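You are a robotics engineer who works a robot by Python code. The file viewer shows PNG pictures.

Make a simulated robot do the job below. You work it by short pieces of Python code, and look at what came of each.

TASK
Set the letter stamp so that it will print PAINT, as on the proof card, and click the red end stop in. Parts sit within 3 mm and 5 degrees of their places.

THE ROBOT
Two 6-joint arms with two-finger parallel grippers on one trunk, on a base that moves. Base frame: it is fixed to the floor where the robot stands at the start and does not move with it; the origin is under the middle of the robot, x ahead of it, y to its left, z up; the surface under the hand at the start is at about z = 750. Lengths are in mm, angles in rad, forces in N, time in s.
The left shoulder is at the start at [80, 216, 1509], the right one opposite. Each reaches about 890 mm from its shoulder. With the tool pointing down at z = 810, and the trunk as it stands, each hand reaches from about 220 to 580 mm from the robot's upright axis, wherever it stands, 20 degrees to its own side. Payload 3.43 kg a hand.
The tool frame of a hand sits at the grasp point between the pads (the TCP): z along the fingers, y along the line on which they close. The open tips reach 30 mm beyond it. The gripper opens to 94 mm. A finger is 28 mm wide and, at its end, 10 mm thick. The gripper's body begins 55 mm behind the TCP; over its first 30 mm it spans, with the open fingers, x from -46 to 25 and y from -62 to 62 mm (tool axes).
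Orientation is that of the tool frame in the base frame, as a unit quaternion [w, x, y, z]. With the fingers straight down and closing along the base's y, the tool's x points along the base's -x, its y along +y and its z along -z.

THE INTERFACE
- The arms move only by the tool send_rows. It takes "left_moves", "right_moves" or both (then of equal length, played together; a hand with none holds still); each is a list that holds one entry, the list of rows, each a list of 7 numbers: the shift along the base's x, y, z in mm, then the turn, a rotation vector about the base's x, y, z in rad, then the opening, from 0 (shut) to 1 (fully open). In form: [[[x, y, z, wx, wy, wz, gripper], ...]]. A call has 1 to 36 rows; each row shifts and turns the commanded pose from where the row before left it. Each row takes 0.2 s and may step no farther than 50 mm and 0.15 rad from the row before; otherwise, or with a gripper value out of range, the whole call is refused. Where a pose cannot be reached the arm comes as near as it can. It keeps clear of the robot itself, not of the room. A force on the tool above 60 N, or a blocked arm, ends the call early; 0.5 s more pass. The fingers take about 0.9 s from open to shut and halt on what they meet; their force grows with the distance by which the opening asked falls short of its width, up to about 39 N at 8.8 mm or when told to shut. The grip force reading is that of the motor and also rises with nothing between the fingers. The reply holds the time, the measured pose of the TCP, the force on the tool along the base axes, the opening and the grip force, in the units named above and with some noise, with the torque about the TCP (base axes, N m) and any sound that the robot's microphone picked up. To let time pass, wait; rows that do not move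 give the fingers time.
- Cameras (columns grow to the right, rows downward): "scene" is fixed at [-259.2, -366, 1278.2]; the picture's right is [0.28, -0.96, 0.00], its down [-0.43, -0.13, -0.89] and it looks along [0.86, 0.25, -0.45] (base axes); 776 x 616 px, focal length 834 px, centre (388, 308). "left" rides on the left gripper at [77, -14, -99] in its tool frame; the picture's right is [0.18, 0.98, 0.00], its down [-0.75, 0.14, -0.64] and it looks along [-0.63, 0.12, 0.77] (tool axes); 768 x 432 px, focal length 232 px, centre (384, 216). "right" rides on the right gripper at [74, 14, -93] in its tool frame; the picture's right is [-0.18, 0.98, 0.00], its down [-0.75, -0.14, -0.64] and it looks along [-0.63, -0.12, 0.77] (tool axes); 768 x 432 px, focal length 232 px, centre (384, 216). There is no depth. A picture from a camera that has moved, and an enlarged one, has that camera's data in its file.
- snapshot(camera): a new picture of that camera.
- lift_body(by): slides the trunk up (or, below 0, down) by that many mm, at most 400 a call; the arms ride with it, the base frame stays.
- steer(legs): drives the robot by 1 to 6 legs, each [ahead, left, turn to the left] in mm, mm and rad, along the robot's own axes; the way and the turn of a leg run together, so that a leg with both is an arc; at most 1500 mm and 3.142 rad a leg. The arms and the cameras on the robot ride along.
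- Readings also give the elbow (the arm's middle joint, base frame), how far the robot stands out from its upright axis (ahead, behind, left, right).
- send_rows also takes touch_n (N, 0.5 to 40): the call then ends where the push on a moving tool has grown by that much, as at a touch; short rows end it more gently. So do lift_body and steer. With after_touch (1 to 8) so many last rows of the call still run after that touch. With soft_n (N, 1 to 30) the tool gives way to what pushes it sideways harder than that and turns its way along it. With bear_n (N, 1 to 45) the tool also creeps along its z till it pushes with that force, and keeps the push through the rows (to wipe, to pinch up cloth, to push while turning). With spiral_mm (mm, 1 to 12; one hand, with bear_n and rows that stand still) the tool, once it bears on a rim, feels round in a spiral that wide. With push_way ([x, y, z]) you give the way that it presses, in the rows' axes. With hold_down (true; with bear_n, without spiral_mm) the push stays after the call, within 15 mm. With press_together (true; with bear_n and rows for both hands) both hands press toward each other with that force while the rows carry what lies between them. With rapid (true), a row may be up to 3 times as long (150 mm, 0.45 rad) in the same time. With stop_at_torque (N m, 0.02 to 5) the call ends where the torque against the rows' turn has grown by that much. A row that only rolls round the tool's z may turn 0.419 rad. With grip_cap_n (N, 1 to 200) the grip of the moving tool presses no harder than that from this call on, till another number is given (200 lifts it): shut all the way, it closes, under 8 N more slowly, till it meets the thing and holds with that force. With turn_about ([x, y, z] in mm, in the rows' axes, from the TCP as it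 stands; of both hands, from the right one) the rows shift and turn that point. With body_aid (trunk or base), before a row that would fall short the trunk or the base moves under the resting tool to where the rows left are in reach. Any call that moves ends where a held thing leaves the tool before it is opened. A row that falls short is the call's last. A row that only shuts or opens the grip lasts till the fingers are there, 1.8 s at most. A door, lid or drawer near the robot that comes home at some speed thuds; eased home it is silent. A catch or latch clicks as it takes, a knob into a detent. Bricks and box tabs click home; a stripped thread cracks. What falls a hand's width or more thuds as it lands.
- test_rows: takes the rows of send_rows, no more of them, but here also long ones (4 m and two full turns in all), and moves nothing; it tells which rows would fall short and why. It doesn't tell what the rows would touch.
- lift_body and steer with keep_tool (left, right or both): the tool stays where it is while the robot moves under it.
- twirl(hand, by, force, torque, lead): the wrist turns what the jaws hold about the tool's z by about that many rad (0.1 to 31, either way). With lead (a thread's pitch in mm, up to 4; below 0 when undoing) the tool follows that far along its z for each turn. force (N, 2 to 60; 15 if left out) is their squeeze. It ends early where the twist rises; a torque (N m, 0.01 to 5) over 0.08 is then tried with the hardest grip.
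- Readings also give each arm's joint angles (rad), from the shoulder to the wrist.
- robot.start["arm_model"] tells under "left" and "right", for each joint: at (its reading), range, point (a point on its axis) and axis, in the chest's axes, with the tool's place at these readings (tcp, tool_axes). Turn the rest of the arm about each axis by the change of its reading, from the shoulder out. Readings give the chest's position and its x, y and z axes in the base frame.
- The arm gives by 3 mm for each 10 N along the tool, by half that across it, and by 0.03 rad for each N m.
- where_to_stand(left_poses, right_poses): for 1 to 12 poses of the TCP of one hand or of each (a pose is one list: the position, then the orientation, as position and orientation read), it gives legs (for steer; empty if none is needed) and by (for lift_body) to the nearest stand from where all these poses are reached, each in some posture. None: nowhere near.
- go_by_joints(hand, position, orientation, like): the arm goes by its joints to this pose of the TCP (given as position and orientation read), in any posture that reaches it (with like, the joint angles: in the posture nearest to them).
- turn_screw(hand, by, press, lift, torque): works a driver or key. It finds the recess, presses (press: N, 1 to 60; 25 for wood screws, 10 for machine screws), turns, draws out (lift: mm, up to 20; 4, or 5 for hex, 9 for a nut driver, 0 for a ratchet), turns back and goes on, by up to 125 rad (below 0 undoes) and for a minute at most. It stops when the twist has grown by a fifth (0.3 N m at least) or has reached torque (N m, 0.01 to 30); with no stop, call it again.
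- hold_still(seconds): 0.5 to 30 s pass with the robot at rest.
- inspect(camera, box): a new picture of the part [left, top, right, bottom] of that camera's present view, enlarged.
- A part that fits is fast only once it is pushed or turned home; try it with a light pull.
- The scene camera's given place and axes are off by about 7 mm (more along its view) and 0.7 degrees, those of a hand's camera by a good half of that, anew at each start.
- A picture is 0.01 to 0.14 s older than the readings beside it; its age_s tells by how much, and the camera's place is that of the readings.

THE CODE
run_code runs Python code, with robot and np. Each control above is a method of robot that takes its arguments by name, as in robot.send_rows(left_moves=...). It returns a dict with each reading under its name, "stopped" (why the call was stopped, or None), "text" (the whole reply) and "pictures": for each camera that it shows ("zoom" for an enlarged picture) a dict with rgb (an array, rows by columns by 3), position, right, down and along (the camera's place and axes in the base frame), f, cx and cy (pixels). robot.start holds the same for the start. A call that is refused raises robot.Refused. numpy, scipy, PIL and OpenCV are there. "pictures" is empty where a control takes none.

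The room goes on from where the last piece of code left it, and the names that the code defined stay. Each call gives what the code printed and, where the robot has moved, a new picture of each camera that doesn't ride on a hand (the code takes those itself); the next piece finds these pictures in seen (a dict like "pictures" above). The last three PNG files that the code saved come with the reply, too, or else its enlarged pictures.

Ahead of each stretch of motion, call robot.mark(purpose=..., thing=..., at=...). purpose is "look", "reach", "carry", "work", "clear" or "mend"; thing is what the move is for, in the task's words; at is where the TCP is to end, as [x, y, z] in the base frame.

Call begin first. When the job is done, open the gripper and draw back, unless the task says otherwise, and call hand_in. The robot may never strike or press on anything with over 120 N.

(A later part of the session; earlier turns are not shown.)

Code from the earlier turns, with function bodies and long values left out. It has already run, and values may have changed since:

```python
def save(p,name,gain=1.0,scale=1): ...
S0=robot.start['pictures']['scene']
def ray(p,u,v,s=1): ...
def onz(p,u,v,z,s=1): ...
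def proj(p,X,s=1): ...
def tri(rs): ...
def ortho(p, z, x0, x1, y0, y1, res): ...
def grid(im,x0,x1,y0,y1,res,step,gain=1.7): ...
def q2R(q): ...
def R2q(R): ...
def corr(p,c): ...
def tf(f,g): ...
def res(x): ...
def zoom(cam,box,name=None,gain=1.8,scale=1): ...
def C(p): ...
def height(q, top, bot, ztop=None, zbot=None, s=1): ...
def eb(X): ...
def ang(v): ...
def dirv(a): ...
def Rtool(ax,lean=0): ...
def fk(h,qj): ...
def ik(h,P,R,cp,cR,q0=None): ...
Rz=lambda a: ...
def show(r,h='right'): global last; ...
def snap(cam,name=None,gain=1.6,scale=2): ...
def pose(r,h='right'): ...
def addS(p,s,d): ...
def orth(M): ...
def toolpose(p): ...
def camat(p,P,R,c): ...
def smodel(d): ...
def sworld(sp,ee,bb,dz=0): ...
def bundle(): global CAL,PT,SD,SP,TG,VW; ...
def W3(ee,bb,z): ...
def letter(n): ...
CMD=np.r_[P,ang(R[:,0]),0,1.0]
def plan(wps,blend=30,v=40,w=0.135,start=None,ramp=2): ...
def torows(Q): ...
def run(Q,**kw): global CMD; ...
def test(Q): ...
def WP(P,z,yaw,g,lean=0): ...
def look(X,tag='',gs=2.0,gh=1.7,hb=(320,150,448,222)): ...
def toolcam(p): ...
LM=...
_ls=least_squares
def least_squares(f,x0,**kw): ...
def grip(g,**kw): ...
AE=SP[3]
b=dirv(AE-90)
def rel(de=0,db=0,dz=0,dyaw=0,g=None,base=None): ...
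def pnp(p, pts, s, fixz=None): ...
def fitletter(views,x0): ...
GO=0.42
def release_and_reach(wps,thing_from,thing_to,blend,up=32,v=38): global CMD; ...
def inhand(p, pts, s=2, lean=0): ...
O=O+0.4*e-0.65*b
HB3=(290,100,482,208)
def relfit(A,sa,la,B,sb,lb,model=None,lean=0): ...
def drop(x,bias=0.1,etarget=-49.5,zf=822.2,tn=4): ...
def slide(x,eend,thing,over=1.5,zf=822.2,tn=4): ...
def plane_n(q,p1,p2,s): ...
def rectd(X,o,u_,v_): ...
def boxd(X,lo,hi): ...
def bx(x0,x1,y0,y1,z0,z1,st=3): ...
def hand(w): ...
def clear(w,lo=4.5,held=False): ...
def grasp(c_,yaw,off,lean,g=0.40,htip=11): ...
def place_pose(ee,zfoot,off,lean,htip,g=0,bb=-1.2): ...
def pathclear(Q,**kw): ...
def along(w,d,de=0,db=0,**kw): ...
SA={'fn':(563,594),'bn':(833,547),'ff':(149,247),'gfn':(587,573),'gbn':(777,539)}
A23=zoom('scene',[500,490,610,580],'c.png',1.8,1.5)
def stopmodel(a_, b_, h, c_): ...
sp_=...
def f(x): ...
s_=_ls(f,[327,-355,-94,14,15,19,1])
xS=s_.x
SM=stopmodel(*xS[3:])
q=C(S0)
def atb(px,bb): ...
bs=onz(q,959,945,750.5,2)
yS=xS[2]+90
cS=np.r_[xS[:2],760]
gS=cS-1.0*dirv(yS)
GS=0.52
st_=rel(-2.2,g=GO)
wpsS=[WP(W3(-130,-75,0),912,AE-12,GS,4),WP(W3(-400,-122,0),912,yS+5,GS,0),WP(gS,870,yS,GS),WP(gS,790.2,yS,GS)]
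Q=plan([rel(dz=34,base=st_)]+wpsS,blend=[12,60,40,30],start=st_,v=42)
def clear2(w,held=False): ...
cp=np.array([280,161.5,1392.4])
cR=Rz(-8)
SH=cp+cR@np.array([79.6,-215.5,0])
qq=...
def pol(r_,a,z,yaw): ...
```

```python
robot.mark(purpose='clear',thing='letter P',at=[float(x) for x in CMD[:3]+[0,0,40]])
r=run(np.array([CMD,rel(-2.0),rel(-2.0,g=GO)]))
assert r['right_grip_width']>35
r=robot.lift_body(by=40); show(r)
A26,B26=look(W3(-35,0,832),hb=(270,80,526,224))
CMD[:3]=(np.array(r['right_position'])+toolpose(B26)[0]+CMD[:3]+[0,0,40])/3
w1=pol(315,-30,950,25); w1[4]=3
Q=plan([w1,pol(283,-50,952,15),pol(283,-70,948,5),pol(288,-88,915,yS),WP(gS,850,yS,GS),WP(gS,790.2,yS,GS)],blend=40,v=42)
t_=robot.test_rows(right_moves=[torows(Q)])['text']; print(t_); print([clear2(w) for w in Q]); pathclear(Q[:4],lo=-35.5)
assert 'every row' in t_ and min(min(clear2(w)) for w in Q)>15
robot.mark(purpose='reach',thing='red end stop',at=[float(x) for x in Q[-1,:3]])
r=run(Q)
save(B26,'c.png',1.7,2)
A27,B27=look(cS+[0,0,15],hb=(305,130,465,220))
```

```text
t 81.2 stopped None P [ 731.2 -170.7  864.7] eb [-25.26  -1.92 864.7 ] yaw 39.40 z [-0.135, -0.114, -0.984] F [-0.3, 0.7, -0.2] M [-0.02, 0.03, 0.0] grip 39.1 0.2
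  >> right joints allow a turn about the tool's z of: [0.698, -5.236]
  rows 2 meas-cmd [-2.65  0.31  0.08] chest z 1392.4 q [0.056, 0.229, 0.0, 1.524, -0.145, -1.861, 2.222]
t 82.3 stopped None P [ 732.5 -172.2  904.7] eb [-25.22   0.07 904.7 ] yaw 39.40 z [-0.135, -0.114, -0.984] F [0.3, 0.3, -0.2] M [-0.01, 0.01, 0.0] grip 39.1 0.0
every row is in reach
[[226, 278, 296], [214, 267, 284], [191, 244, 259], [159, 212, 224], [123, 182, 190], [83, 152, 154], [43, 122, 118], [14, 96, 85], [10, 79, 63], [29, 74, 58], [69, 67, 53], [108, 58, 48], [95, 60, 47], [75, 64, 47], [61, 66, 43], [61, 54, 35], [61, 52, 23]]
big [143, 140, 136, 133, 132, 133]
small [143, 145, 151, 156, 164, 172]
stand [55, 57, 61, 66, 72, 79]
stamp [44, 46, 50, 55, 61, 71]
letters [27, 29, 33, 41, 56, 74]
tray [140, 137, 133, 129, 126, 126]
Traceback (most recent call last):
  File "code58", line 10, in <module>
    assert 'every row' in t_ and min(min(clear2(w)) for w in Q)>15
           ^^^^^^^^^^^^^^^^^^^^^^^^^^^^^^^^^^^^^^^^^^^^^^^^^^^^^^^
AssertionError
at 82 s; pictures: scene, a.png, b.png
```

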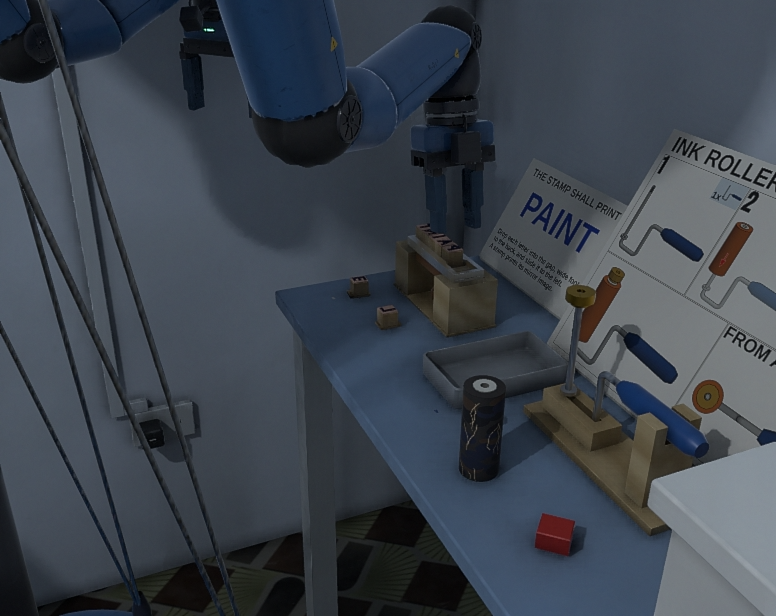

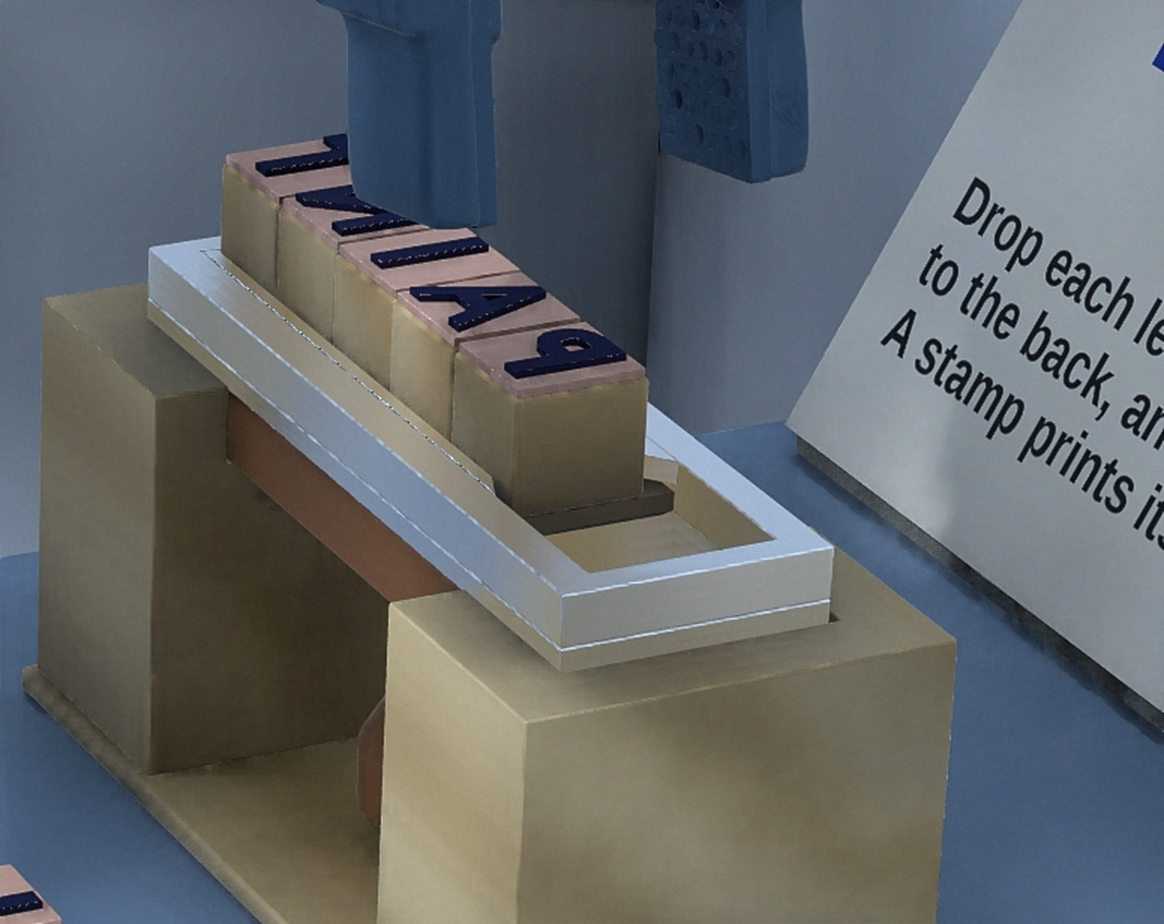

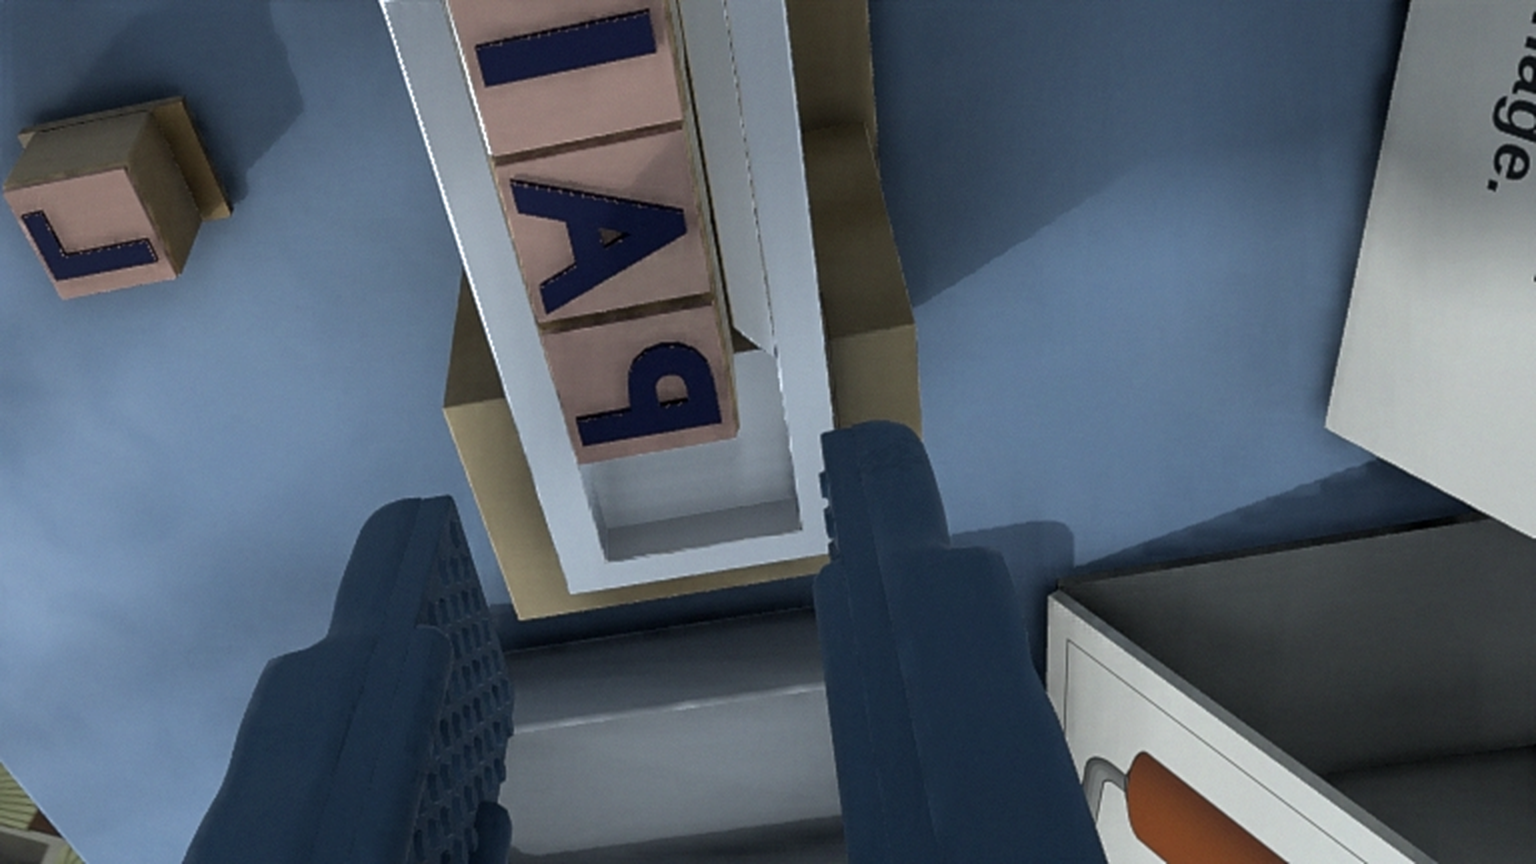

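```python
Pb=tri([ray(C(A26),645,369,1.5),ray(C(B26),733,438,2)]); Pa=tri([ray(C(A26),517,391,1.5),ray(C(B26),580,464,2)]); print(eb(Pb[0]),eb(Pa[0]),Pb[1],eb(tri([ray(C(A26),776,539,1.5),ray(C(B26),801,530,2)])[0]))
w1=pol(312,-30,953,25); w1[4]=2; w1[5]=0.42
w2=pol(276,-50,961,15); w2[5]=0.42
Q=plan([w1,w2,pol(276,-68,958,5),pol(286,-88,920,yS),WP(gS,850,yS,GS),WP(gS,790.2,yS,GS)],blend=40,v=42)
t_=robot.test_rows(right_moves=[torows(Q)])['text']; print(t_); print([clear2(w) for w in Q])
assert 'every row' in t_ and min(min(clear2(w)) for w in Q)>15
robot.mark(purpose='reach',thing='red end stop',at=[float(x) for x in Q[-1,:3]])
r=run(Q)
A27,B27=look(cS+[0,0,15],hb=(305,130,465,220))
```

```text
[-34.84   8.81 845.85] [-34.66 -11.62 845.75] [0.2, 0.2] [-64.1   15.44 829.86]
every row is in reach
[[226, 278, 296], [214, 267, 284], [191, 245, 260], [160, 213, 225], [125, 183, 192], [86, 154, 157], [48, 125, 123], [27, 101, 93], [23, 87, 74], [36, 82, 67], [73, 73, 61], [113, 62, 55], [98, 62, 50], [75, 64, 48], [61, 65, 43], [61, 54, 35], [61, 52, 23]]
t 85.9 stopped None P [ 322.6 -356.7  791.1] eb [-458.46 -119.76  791.1 ] yaw -4.24 z [0.0, -0.0, -1.0] F [-0.3, 0.7, 0.8] M [0.0, 0.01, 0.01] grip 49.0 0.0
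  >> right joints allow a turn about the tool's z of: [1.396, -4.538]
  rows 16 meas-cmd [-2.12 -1.37  0.9 ] chest z 1430.7 q [1.454, -0.15, 0.0, 1.614, 0.0, -1.464, 1.623]
at 86 s; pictures: scene, a.png, b.png
```

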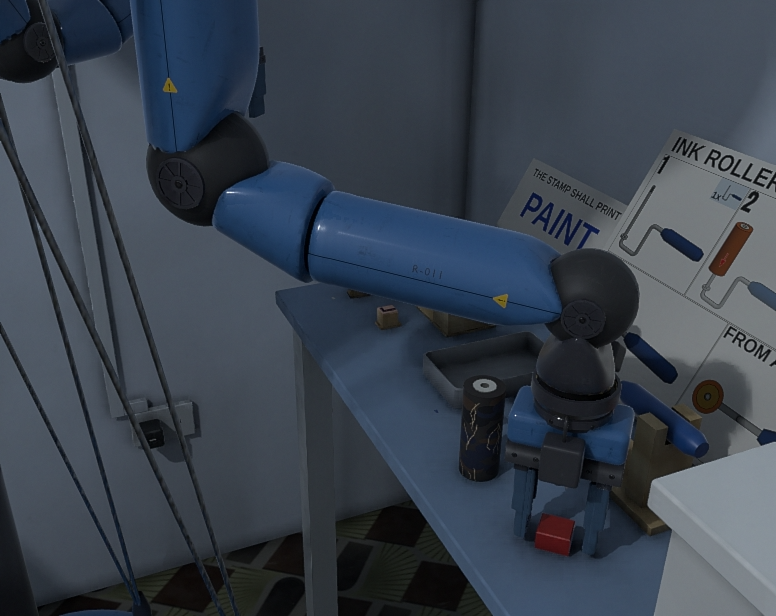

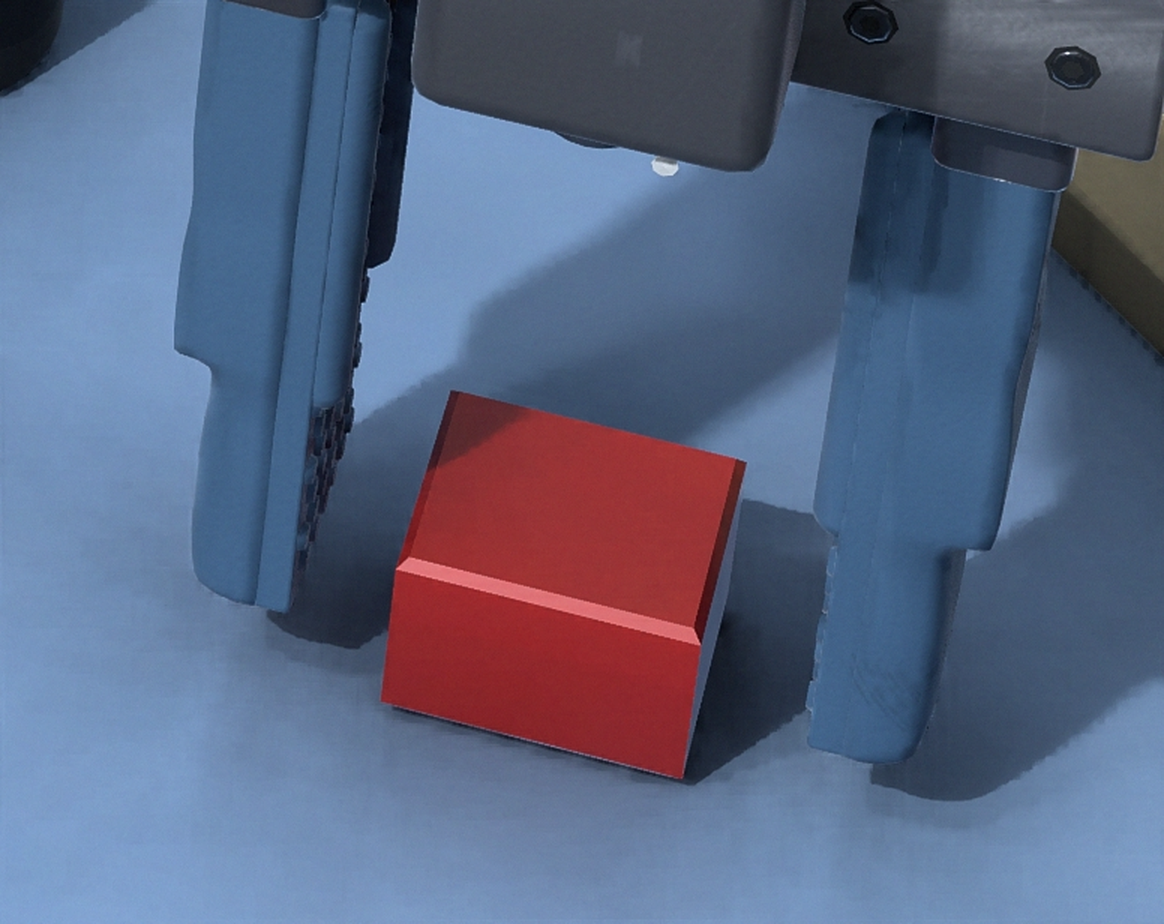

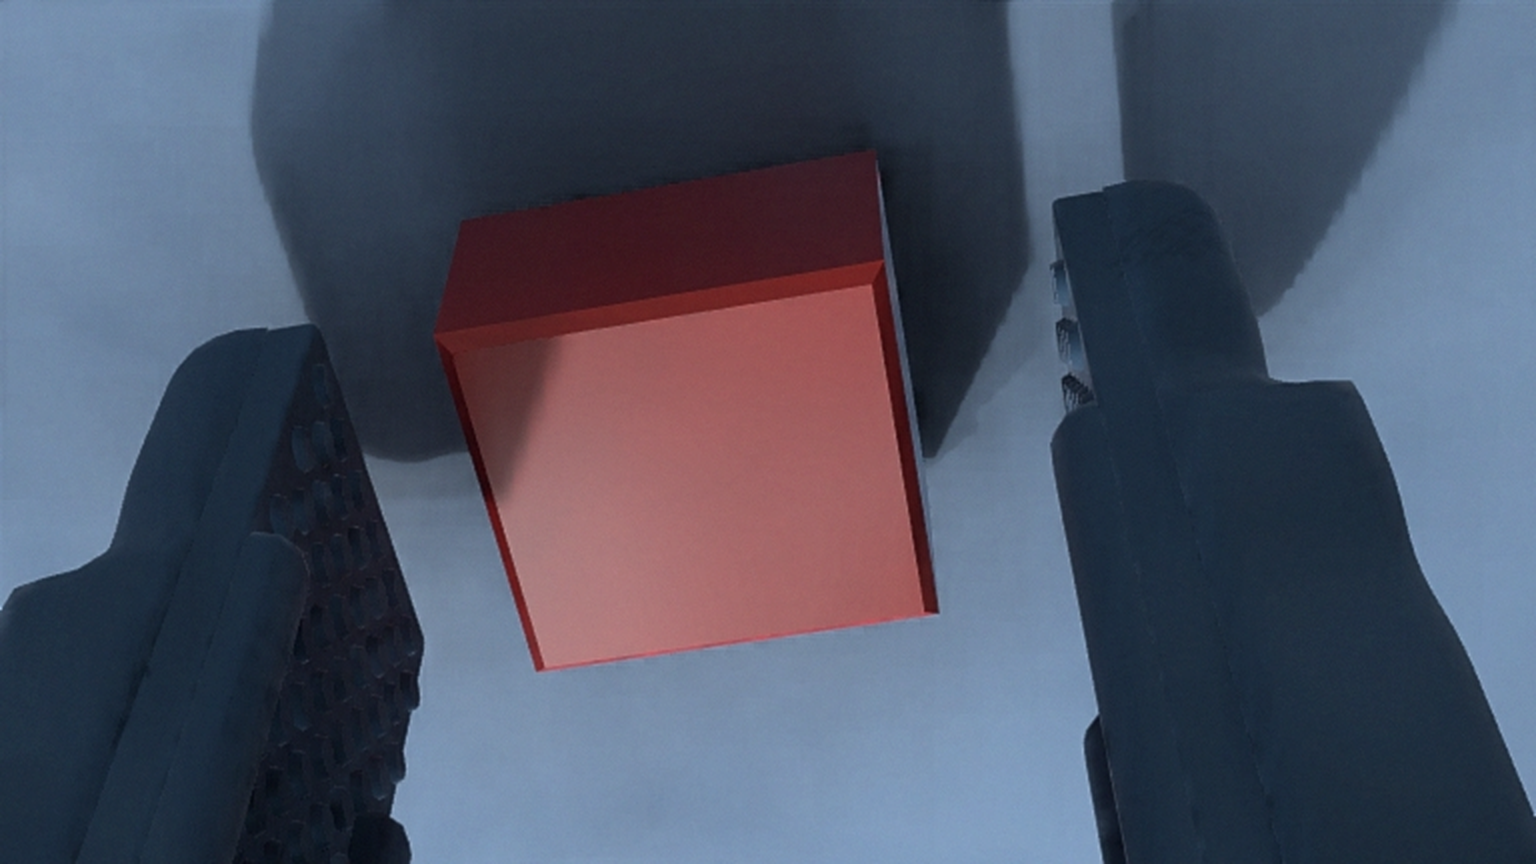

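```python
LM.update(SM)
hS,m_=inhand(B27,{'lc':(875,150),'ld':(462,220),'uc':(884,261),'ud':(434,335),'tc':(872,283),'td':(452,352),'tb':(924,612),'ta':(545,668),'ub':(939,613),'ua':(536,672)}); print(hS,m_)
assert abs(hS[1])<2 and -42.5<hS[2]<-38.5
r=grip(0,grip_cap_n=200); assert 26<r['right_grip_width']<31
CMD[:3]+=[-0.9,-0.6,0.3]
H=W3(-50.2-hS[0],0,851-hS[2])
def pg(*a): w=pol(*a); w[5]=0; return w
Q=plan([WP(CMD,900,yS,0),pg(284,-84,945,yS+2),pg(274,-68,962,5),pg(274,-50,962,15),pg(318,-28,945,30),WP(H,922,AE,0),WP(H,H[2],AE,0)],blend=[30,30,40,40,40,22],v=42)
t_=robot.test_rows(right_moves=[torows(Q)])['text']; print(t_); print([clear2(w,True) for w in Q]); pathclear(Q[-5:],held=True,lo=-35.5)
assert 'every row' in t_ and min(min(clear2(w,True)) for w in Q)>15
robot.mark(purpose='carry',thing='red end stop',at=[float(H[0]),float(H[1]),float(823-hS[2])])
r=run(Q)
A28,B28=look(W3(-35,0,832),hb=HB3)
```

```text
[  1.88  -0.78 -39.84  -0.05] 1.5
t 86.9 stopped None P [ 322.9 -356.8  791.4] eb [-458.29 -119.5   791.4 ] yaw -4.24 z [-0.002, 0.0, -1.0] F [0.7, -0.3, 0.0] M [0.0, -0.01, 0.02] grip 28.3 38.9
  >> right joints allow a turn about the tool's z of: [1.396, -4.538]
  rows 1 meas-cmd [-1.82 -1.47  1.2 ] chest z 1430.7 q [1.452, -0.15, 0.0, 1.614, 0.0, -1.466, 1.625]
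every row is in reach
[[62, 53, 23], [62, 55, 35], [63, 68, 44], [81, 79, 59], [104, 78, 62], [120, 73, 66], [83, 72, 66], [48, 76, 66], [34, 79, 73], [35, 89, 89], [50, 111, 116], [85, 141, 151], [124, 174, 187], [151, 210, 223], [180, 247, 256], [188, 257, 261], [185, 251, 256]]
big [150, 144, 140, 139, 136, 134, 132, 129]
small [193, 184, 174, 165, 156, 148, 145, 141]
stand [80, 74, 69, 65, 54, 44, 37, 30]
stamp [75, 65, 58, 54, 43, 33, 26, 19]
letters [85, 67, 51, 38, 26, 15, 8, 1]
tray [121, 121, 124, 129, 126, 124, 119, 115]
t 90.6 stopped None P [ 710.6 -188.3  891.4] eb [-52.35  -1.53 891.4 ] yaw 39.37 z [0.001, 0.004, -1.0] F [-0.6, 0.0, -0.2] M [-0.03, 0.0, -0.05] grip 28.3 39.2
  >> right joints allow a turn about the tool's z of: [0.873, -5.061]
  rows 16 meas-cmd [-1.19  1.    0.56] chest z 1430.7 q [0.182, 0.127, 0.0, 1.623, 0.003, -1.751, 2.133]
at 91 s; pictures: scene, a.png, b.png
```

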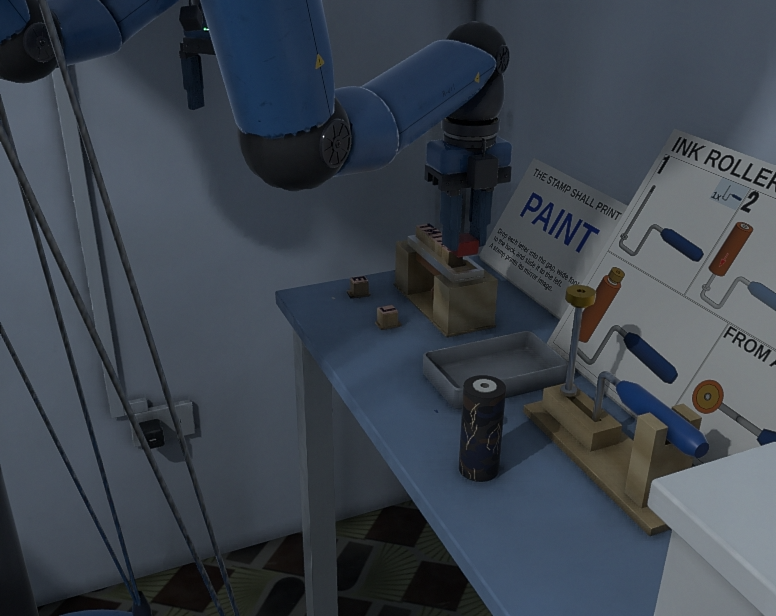

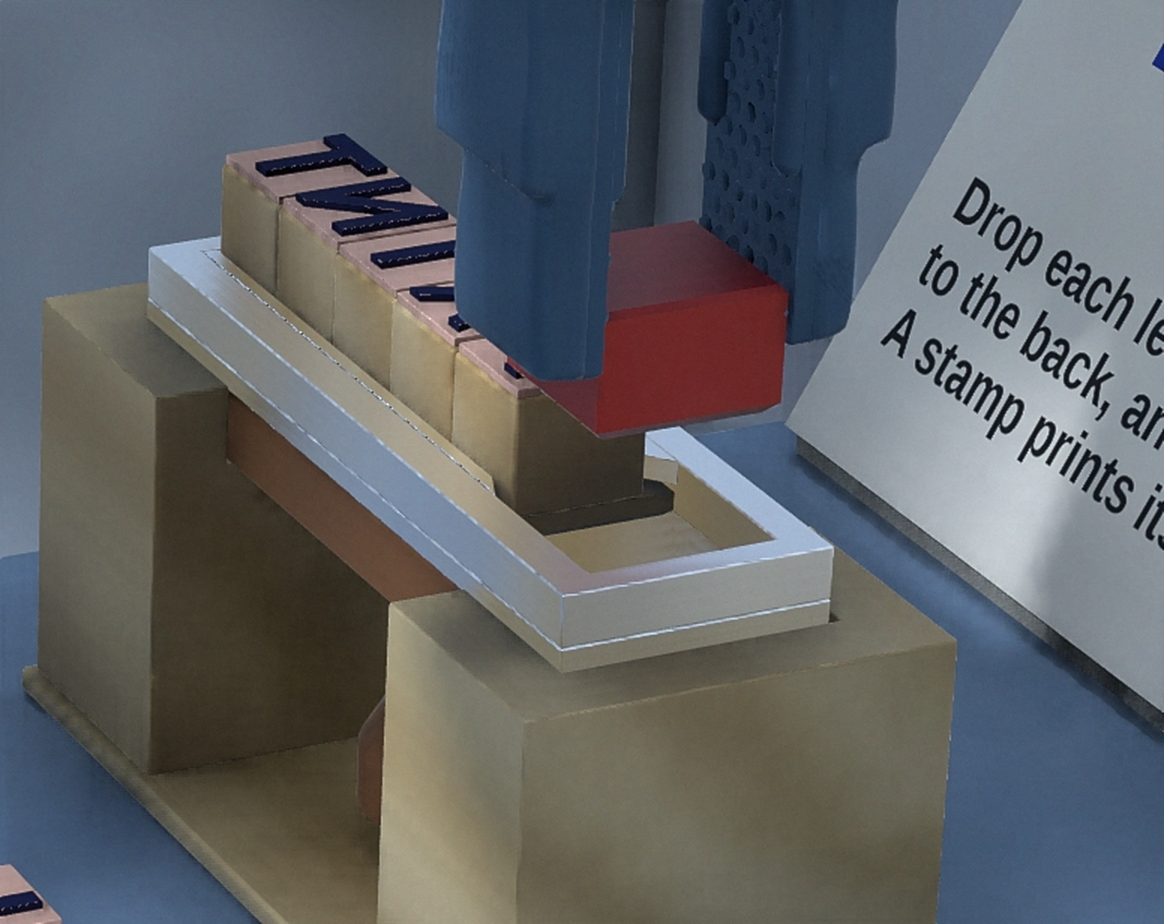

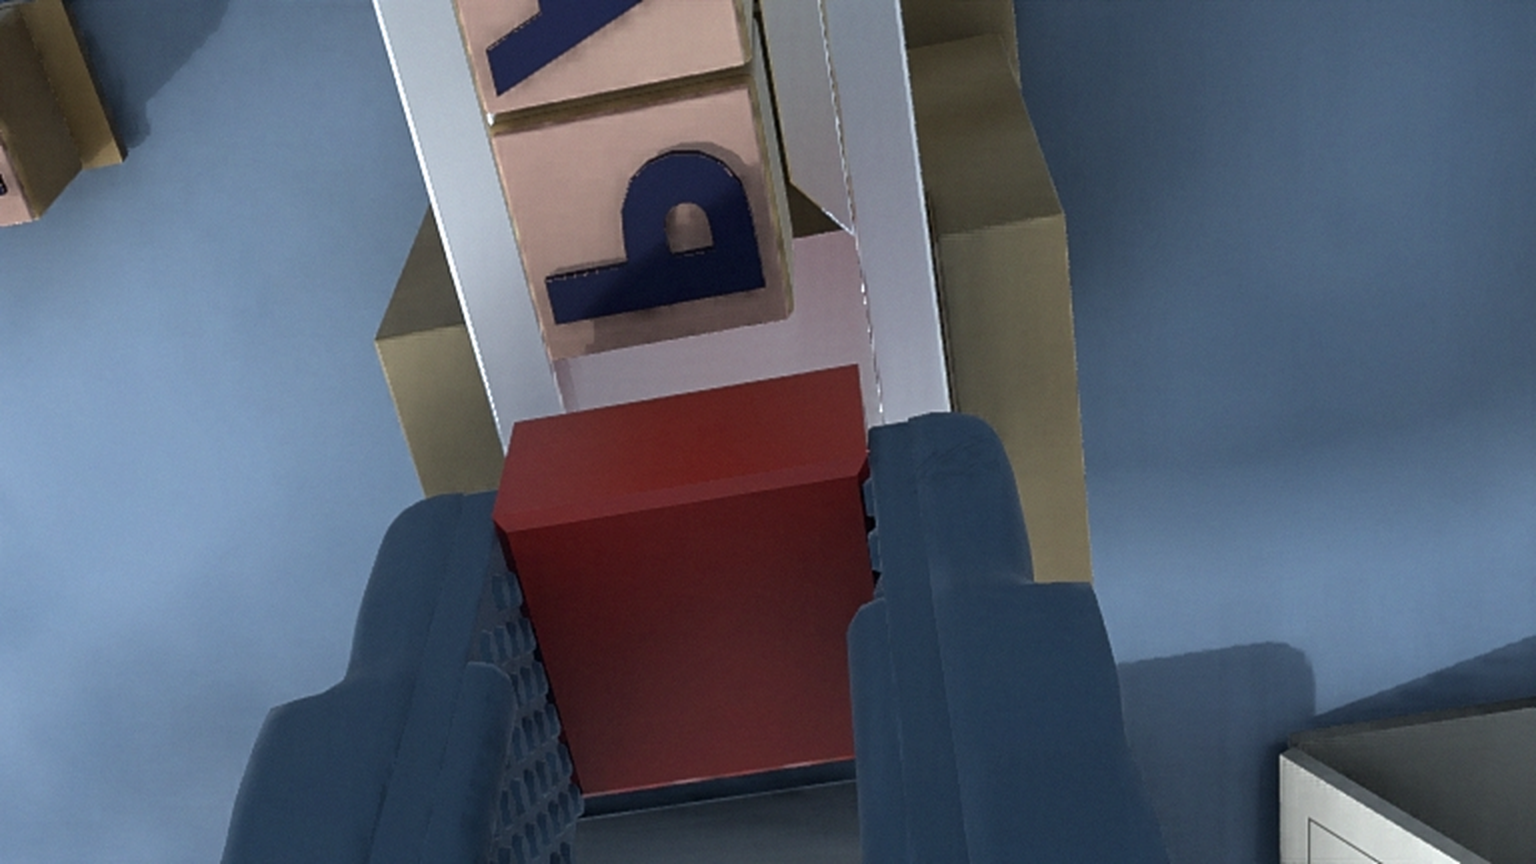

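```python
lbS={'lc':(858,364),'ld':(513,423),'ud':(494,514),'td':(508,531),'tc':(856,474),'uc':(865,452)}
x28=relfit(A28,SA,{'la':(596,434),'lb':(781,402),'ub':(786,289),'tc':(693,221)},B28,[('lbr',(853,234)),('lbt',(789,182)),(15.2,(820,5)),(15.2,(883,420)),(21.85,(903,5)),(21.85,(951,408)),(-21.85,(374,5)),(-21.85,(503,450)),(-15.2,(555,365))],lbS)
assert abs(x28[1])<2.5 and abs(x28[0]+50)<3
de=-49.9-x28[0]; db=-x28[1]+0.05; dy=-x28[3]*0.6; dz=831.8-x28[2]
Q=np.array([CMD,rel(de,db,-1.5,dy)]+[rel(de,db,z_,dy) for z_ in np.linspace(-1.5,dz,6)[1:]])
r=run(Q,touch_n=4)
A29,B29=look(W3(-35,0,832),hb=HB3)
```

```text
part e,b,z,yaw [-51.39  -0.52 850.93  -0.15] tool [-53.22  -0.48 891.26  39.4 ] stamp shift [-0.06  0.01  0.1 ] maxres 2.4
t 92.2 stopped None P [ 712.8 -188.8  872.3] eb [-50.98   0.26 872.3 ] yaw 39.88 z [-0.001, 0.002, -1.0] F [0.2, -0.1, -0.6] M [0.04, 0.04, -0.01] grip 28.3 39.0
  >> right joints allow a turn about the tool's z of: [0.873, -5.061]
  rows 6 meas-cmd [-0.5  -0.01  0.59] chest z 1430.7 q [0.178, 0.131, 0.0, 1.562, 0.002, -1.693, 2.128]
at 92 s; pictures: scene, a.png, b.png
```

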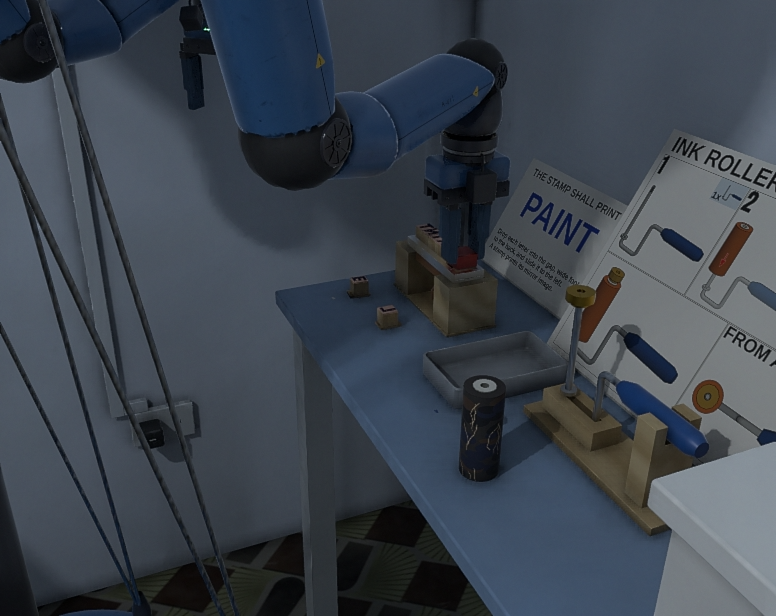

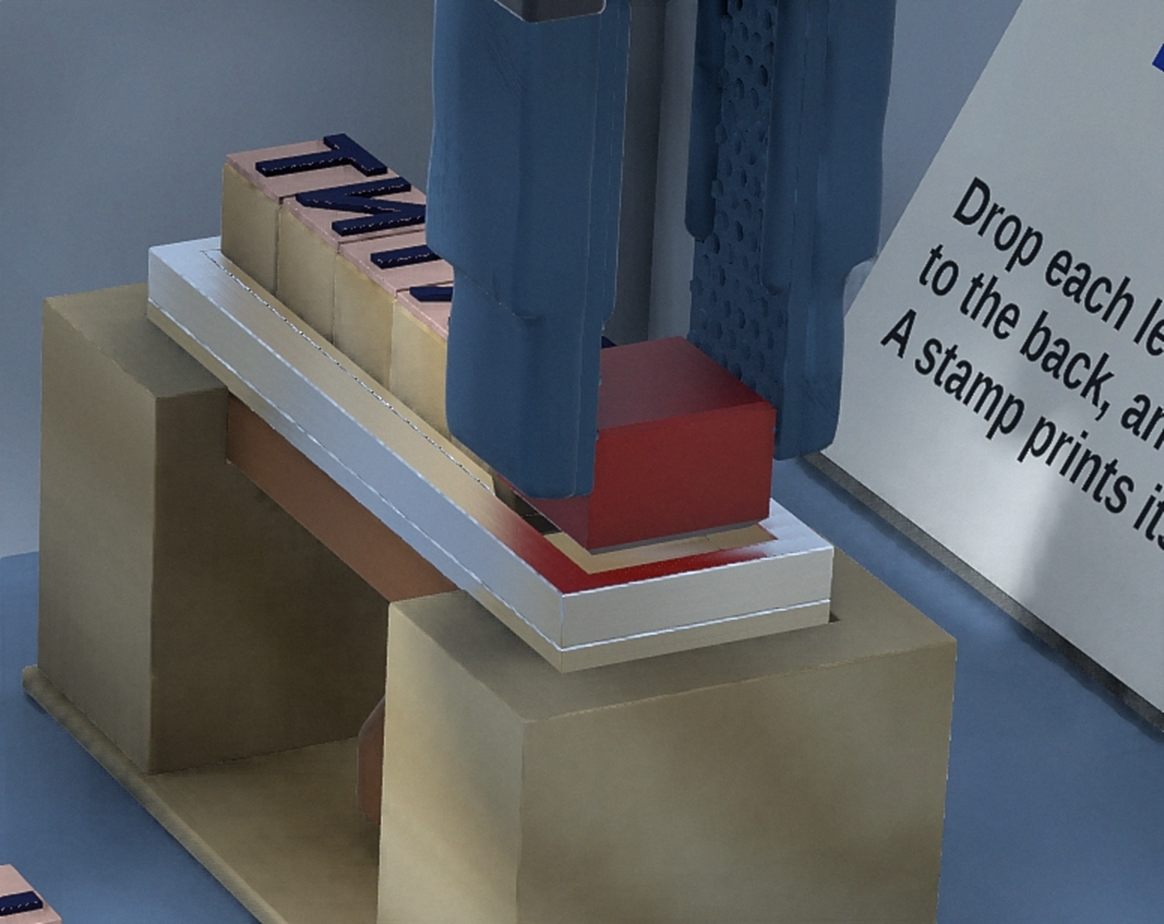

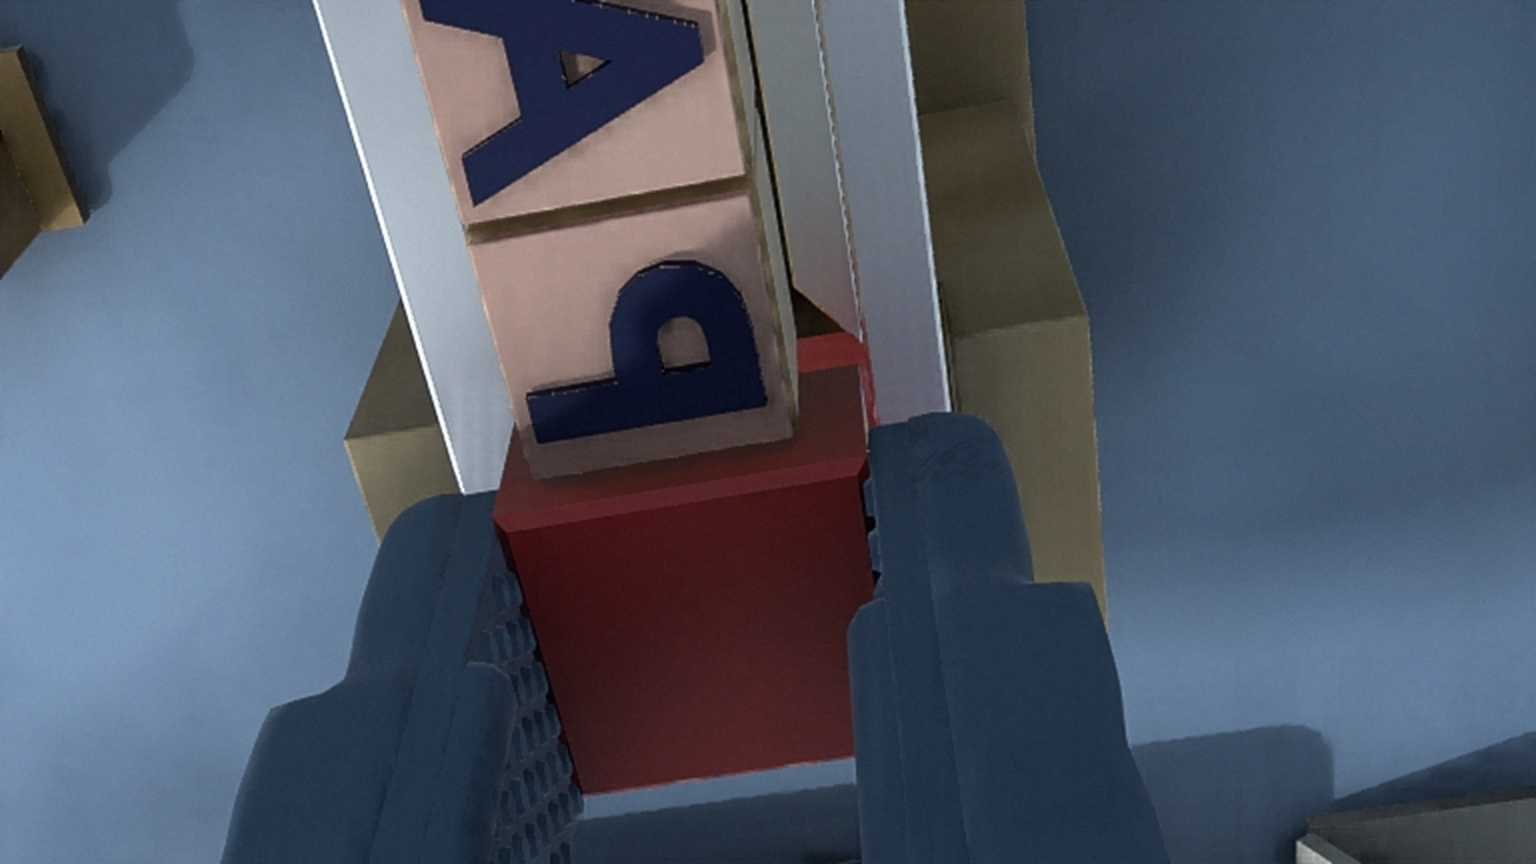

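```python
x29=relfit(A29,SA,{'la':(587,551),'lb':(770,518),'ub':(776,406),'tc':(681,336)},B29,[('lbr',(861,341)),('lbt',(794,287)),(15.2,(814,5)),(21.85,(904,5)),(21.85,(951,408)),(-21.85,(314,5)),(-21.85,(463,492))],lbS)
assert abs(x29[1])<1 and abs(x29[0]+50)<1.5
de=-49.9-x29[0]; db=-x29[1]+0.1; dz=822.6-x29[2]
Q=np.array([CMD,rel(de,db,-0.7)]+[rel(de,db,z_) for z_ in list(np.linspace(-0.7,dz,6)[1:])+[dz-1,dz-2,dz-3]])
robot.mark(purpose='work',thing='red end stop',at=[float(v) for v in Q[-4,:3]])
r=run(Q,touch_n=18)
A30,B30=look(W3(-35,0,832),hb=HB3)
```

```text
part e,b,z,yaw [-49.27   0.01 831.9    0.4 ] tool [-50.92   0.07 872.54  39.96] stamp shift [-0.15 -0.03  0.14] maxres 1.7
t 94.2 stopped None P [ 712.  -189.3  863.2] eb [-51.92   0.13 863.2 ] yaw 39.88 z [0.0, 0.0, -1.0] F [-2.0, -1.8, 6.9] M [-0.08, 0.13, 0.01] grip 28.3 38.9
  >> right joints allow a turn about the tool's z of: [0.873, -5.061]
  >> heard: snap
  rows 9 meas-cmd [-0.88 -0.04  3.79] chest z 1431.2 q [0.18, 0.131, 0.0, 1.529, 0.0, -1.66, 2.128]
at 94 s; pictures: scene, a.png, b.png
```

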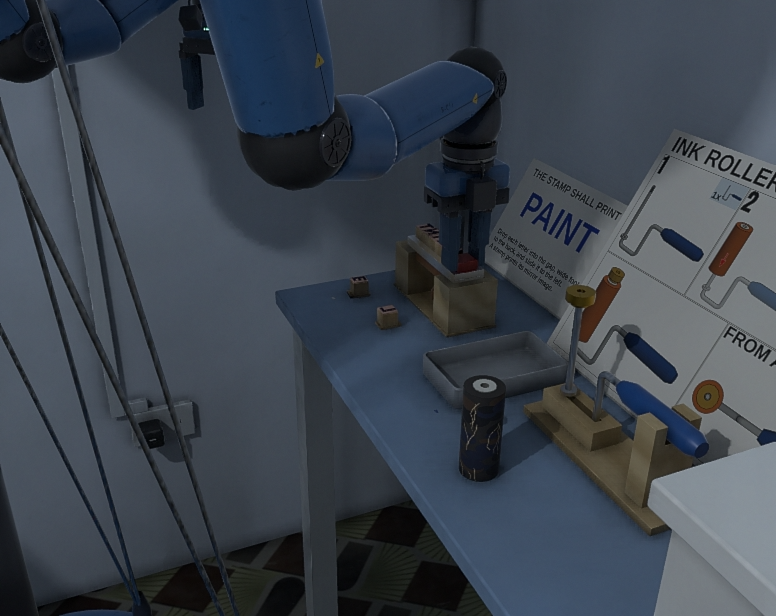

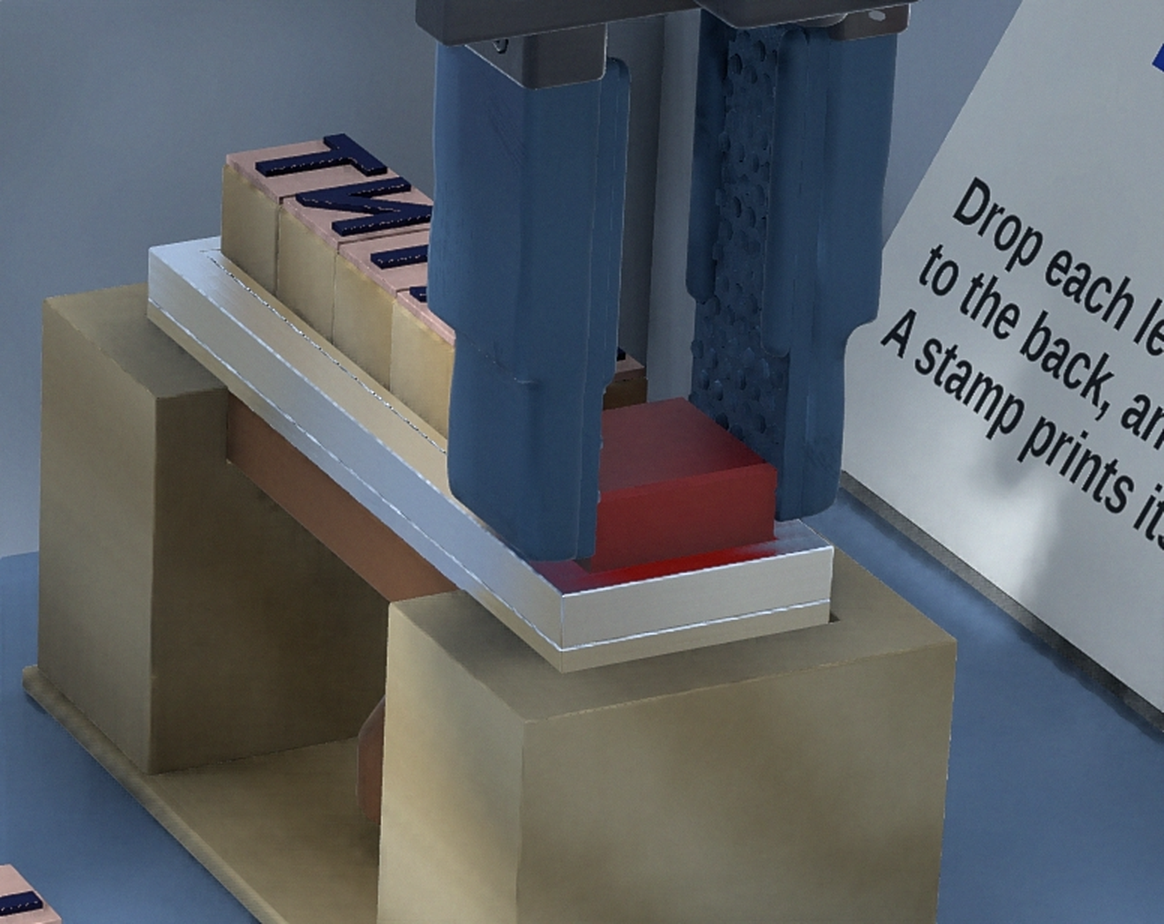

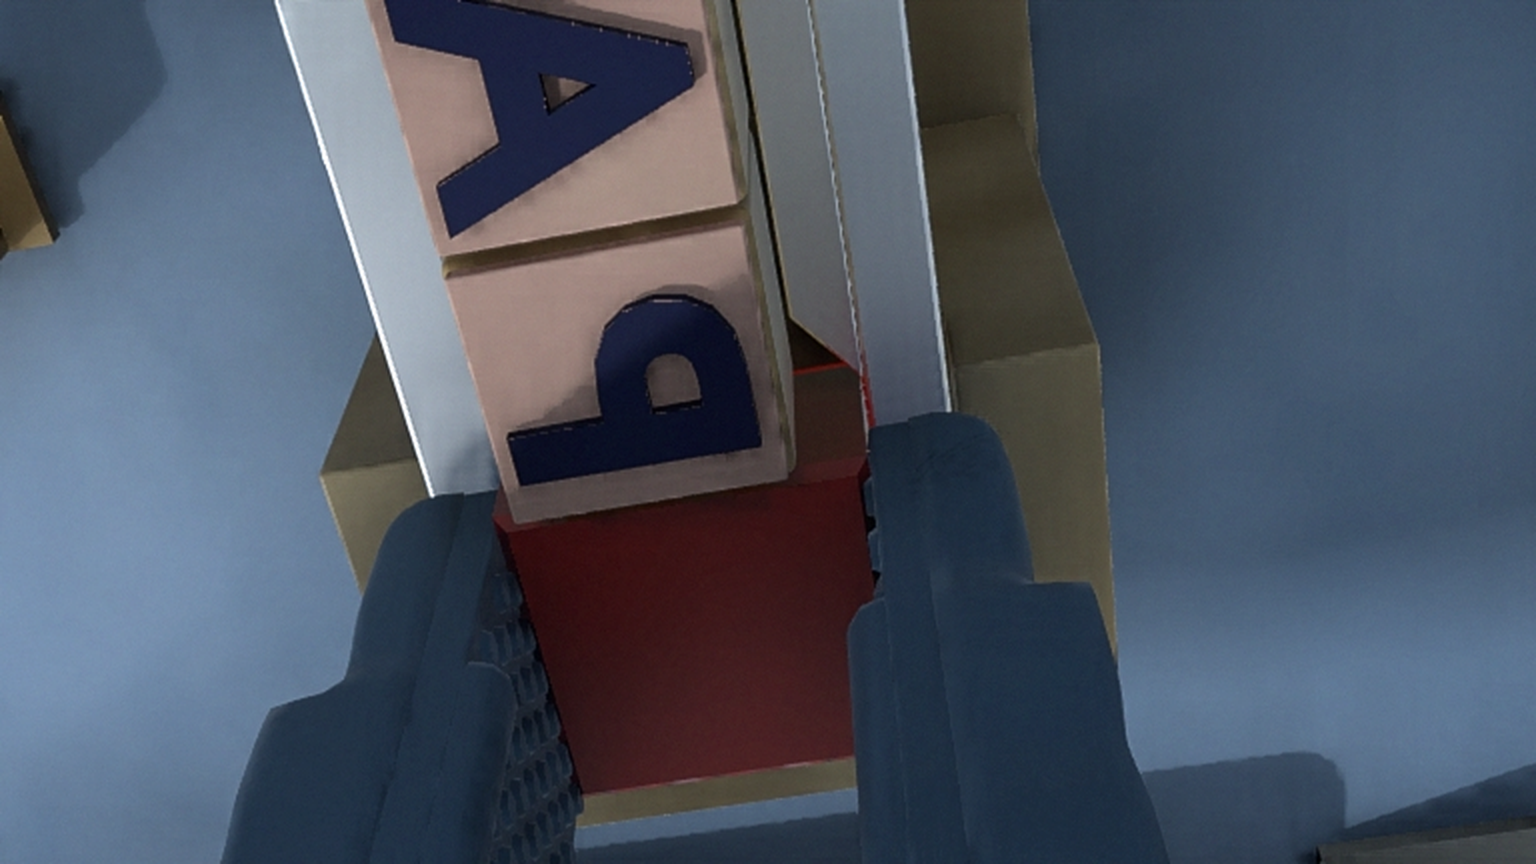

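```python
Q=np.array([CMD]+[rel(-0.4,0,z_) for z_ in (1.6,3.2,4.2,5.0)]+[rel(-0.4,0,5.0)]*2)
r=run(Q)
A31,B31=look(W3(-35,0,832),hb=HB3)
```

```text
t 95.5 stopped None P [ 713.  -190.1  864.1] eb [-51.66   1.39 864.1 ] yaw 39.88 z [-0.004, 0.001, -1.0] F [0.6, -0.2, -3.1] M [-0.08, 0.07, -0.06] grip 28.3 39.1
  >> right joints allow a turn about the tool's z of: [0.873, -5.061]
  rows 6 meas-cmd [ 0.43 -0.58 -0.31] chest z 1429.9 q [0.18, 0.131, 0.0, 1.536, 0.0, -1.669, 2.126]
at 96 s; pictures: scene, a.png, b.png
```

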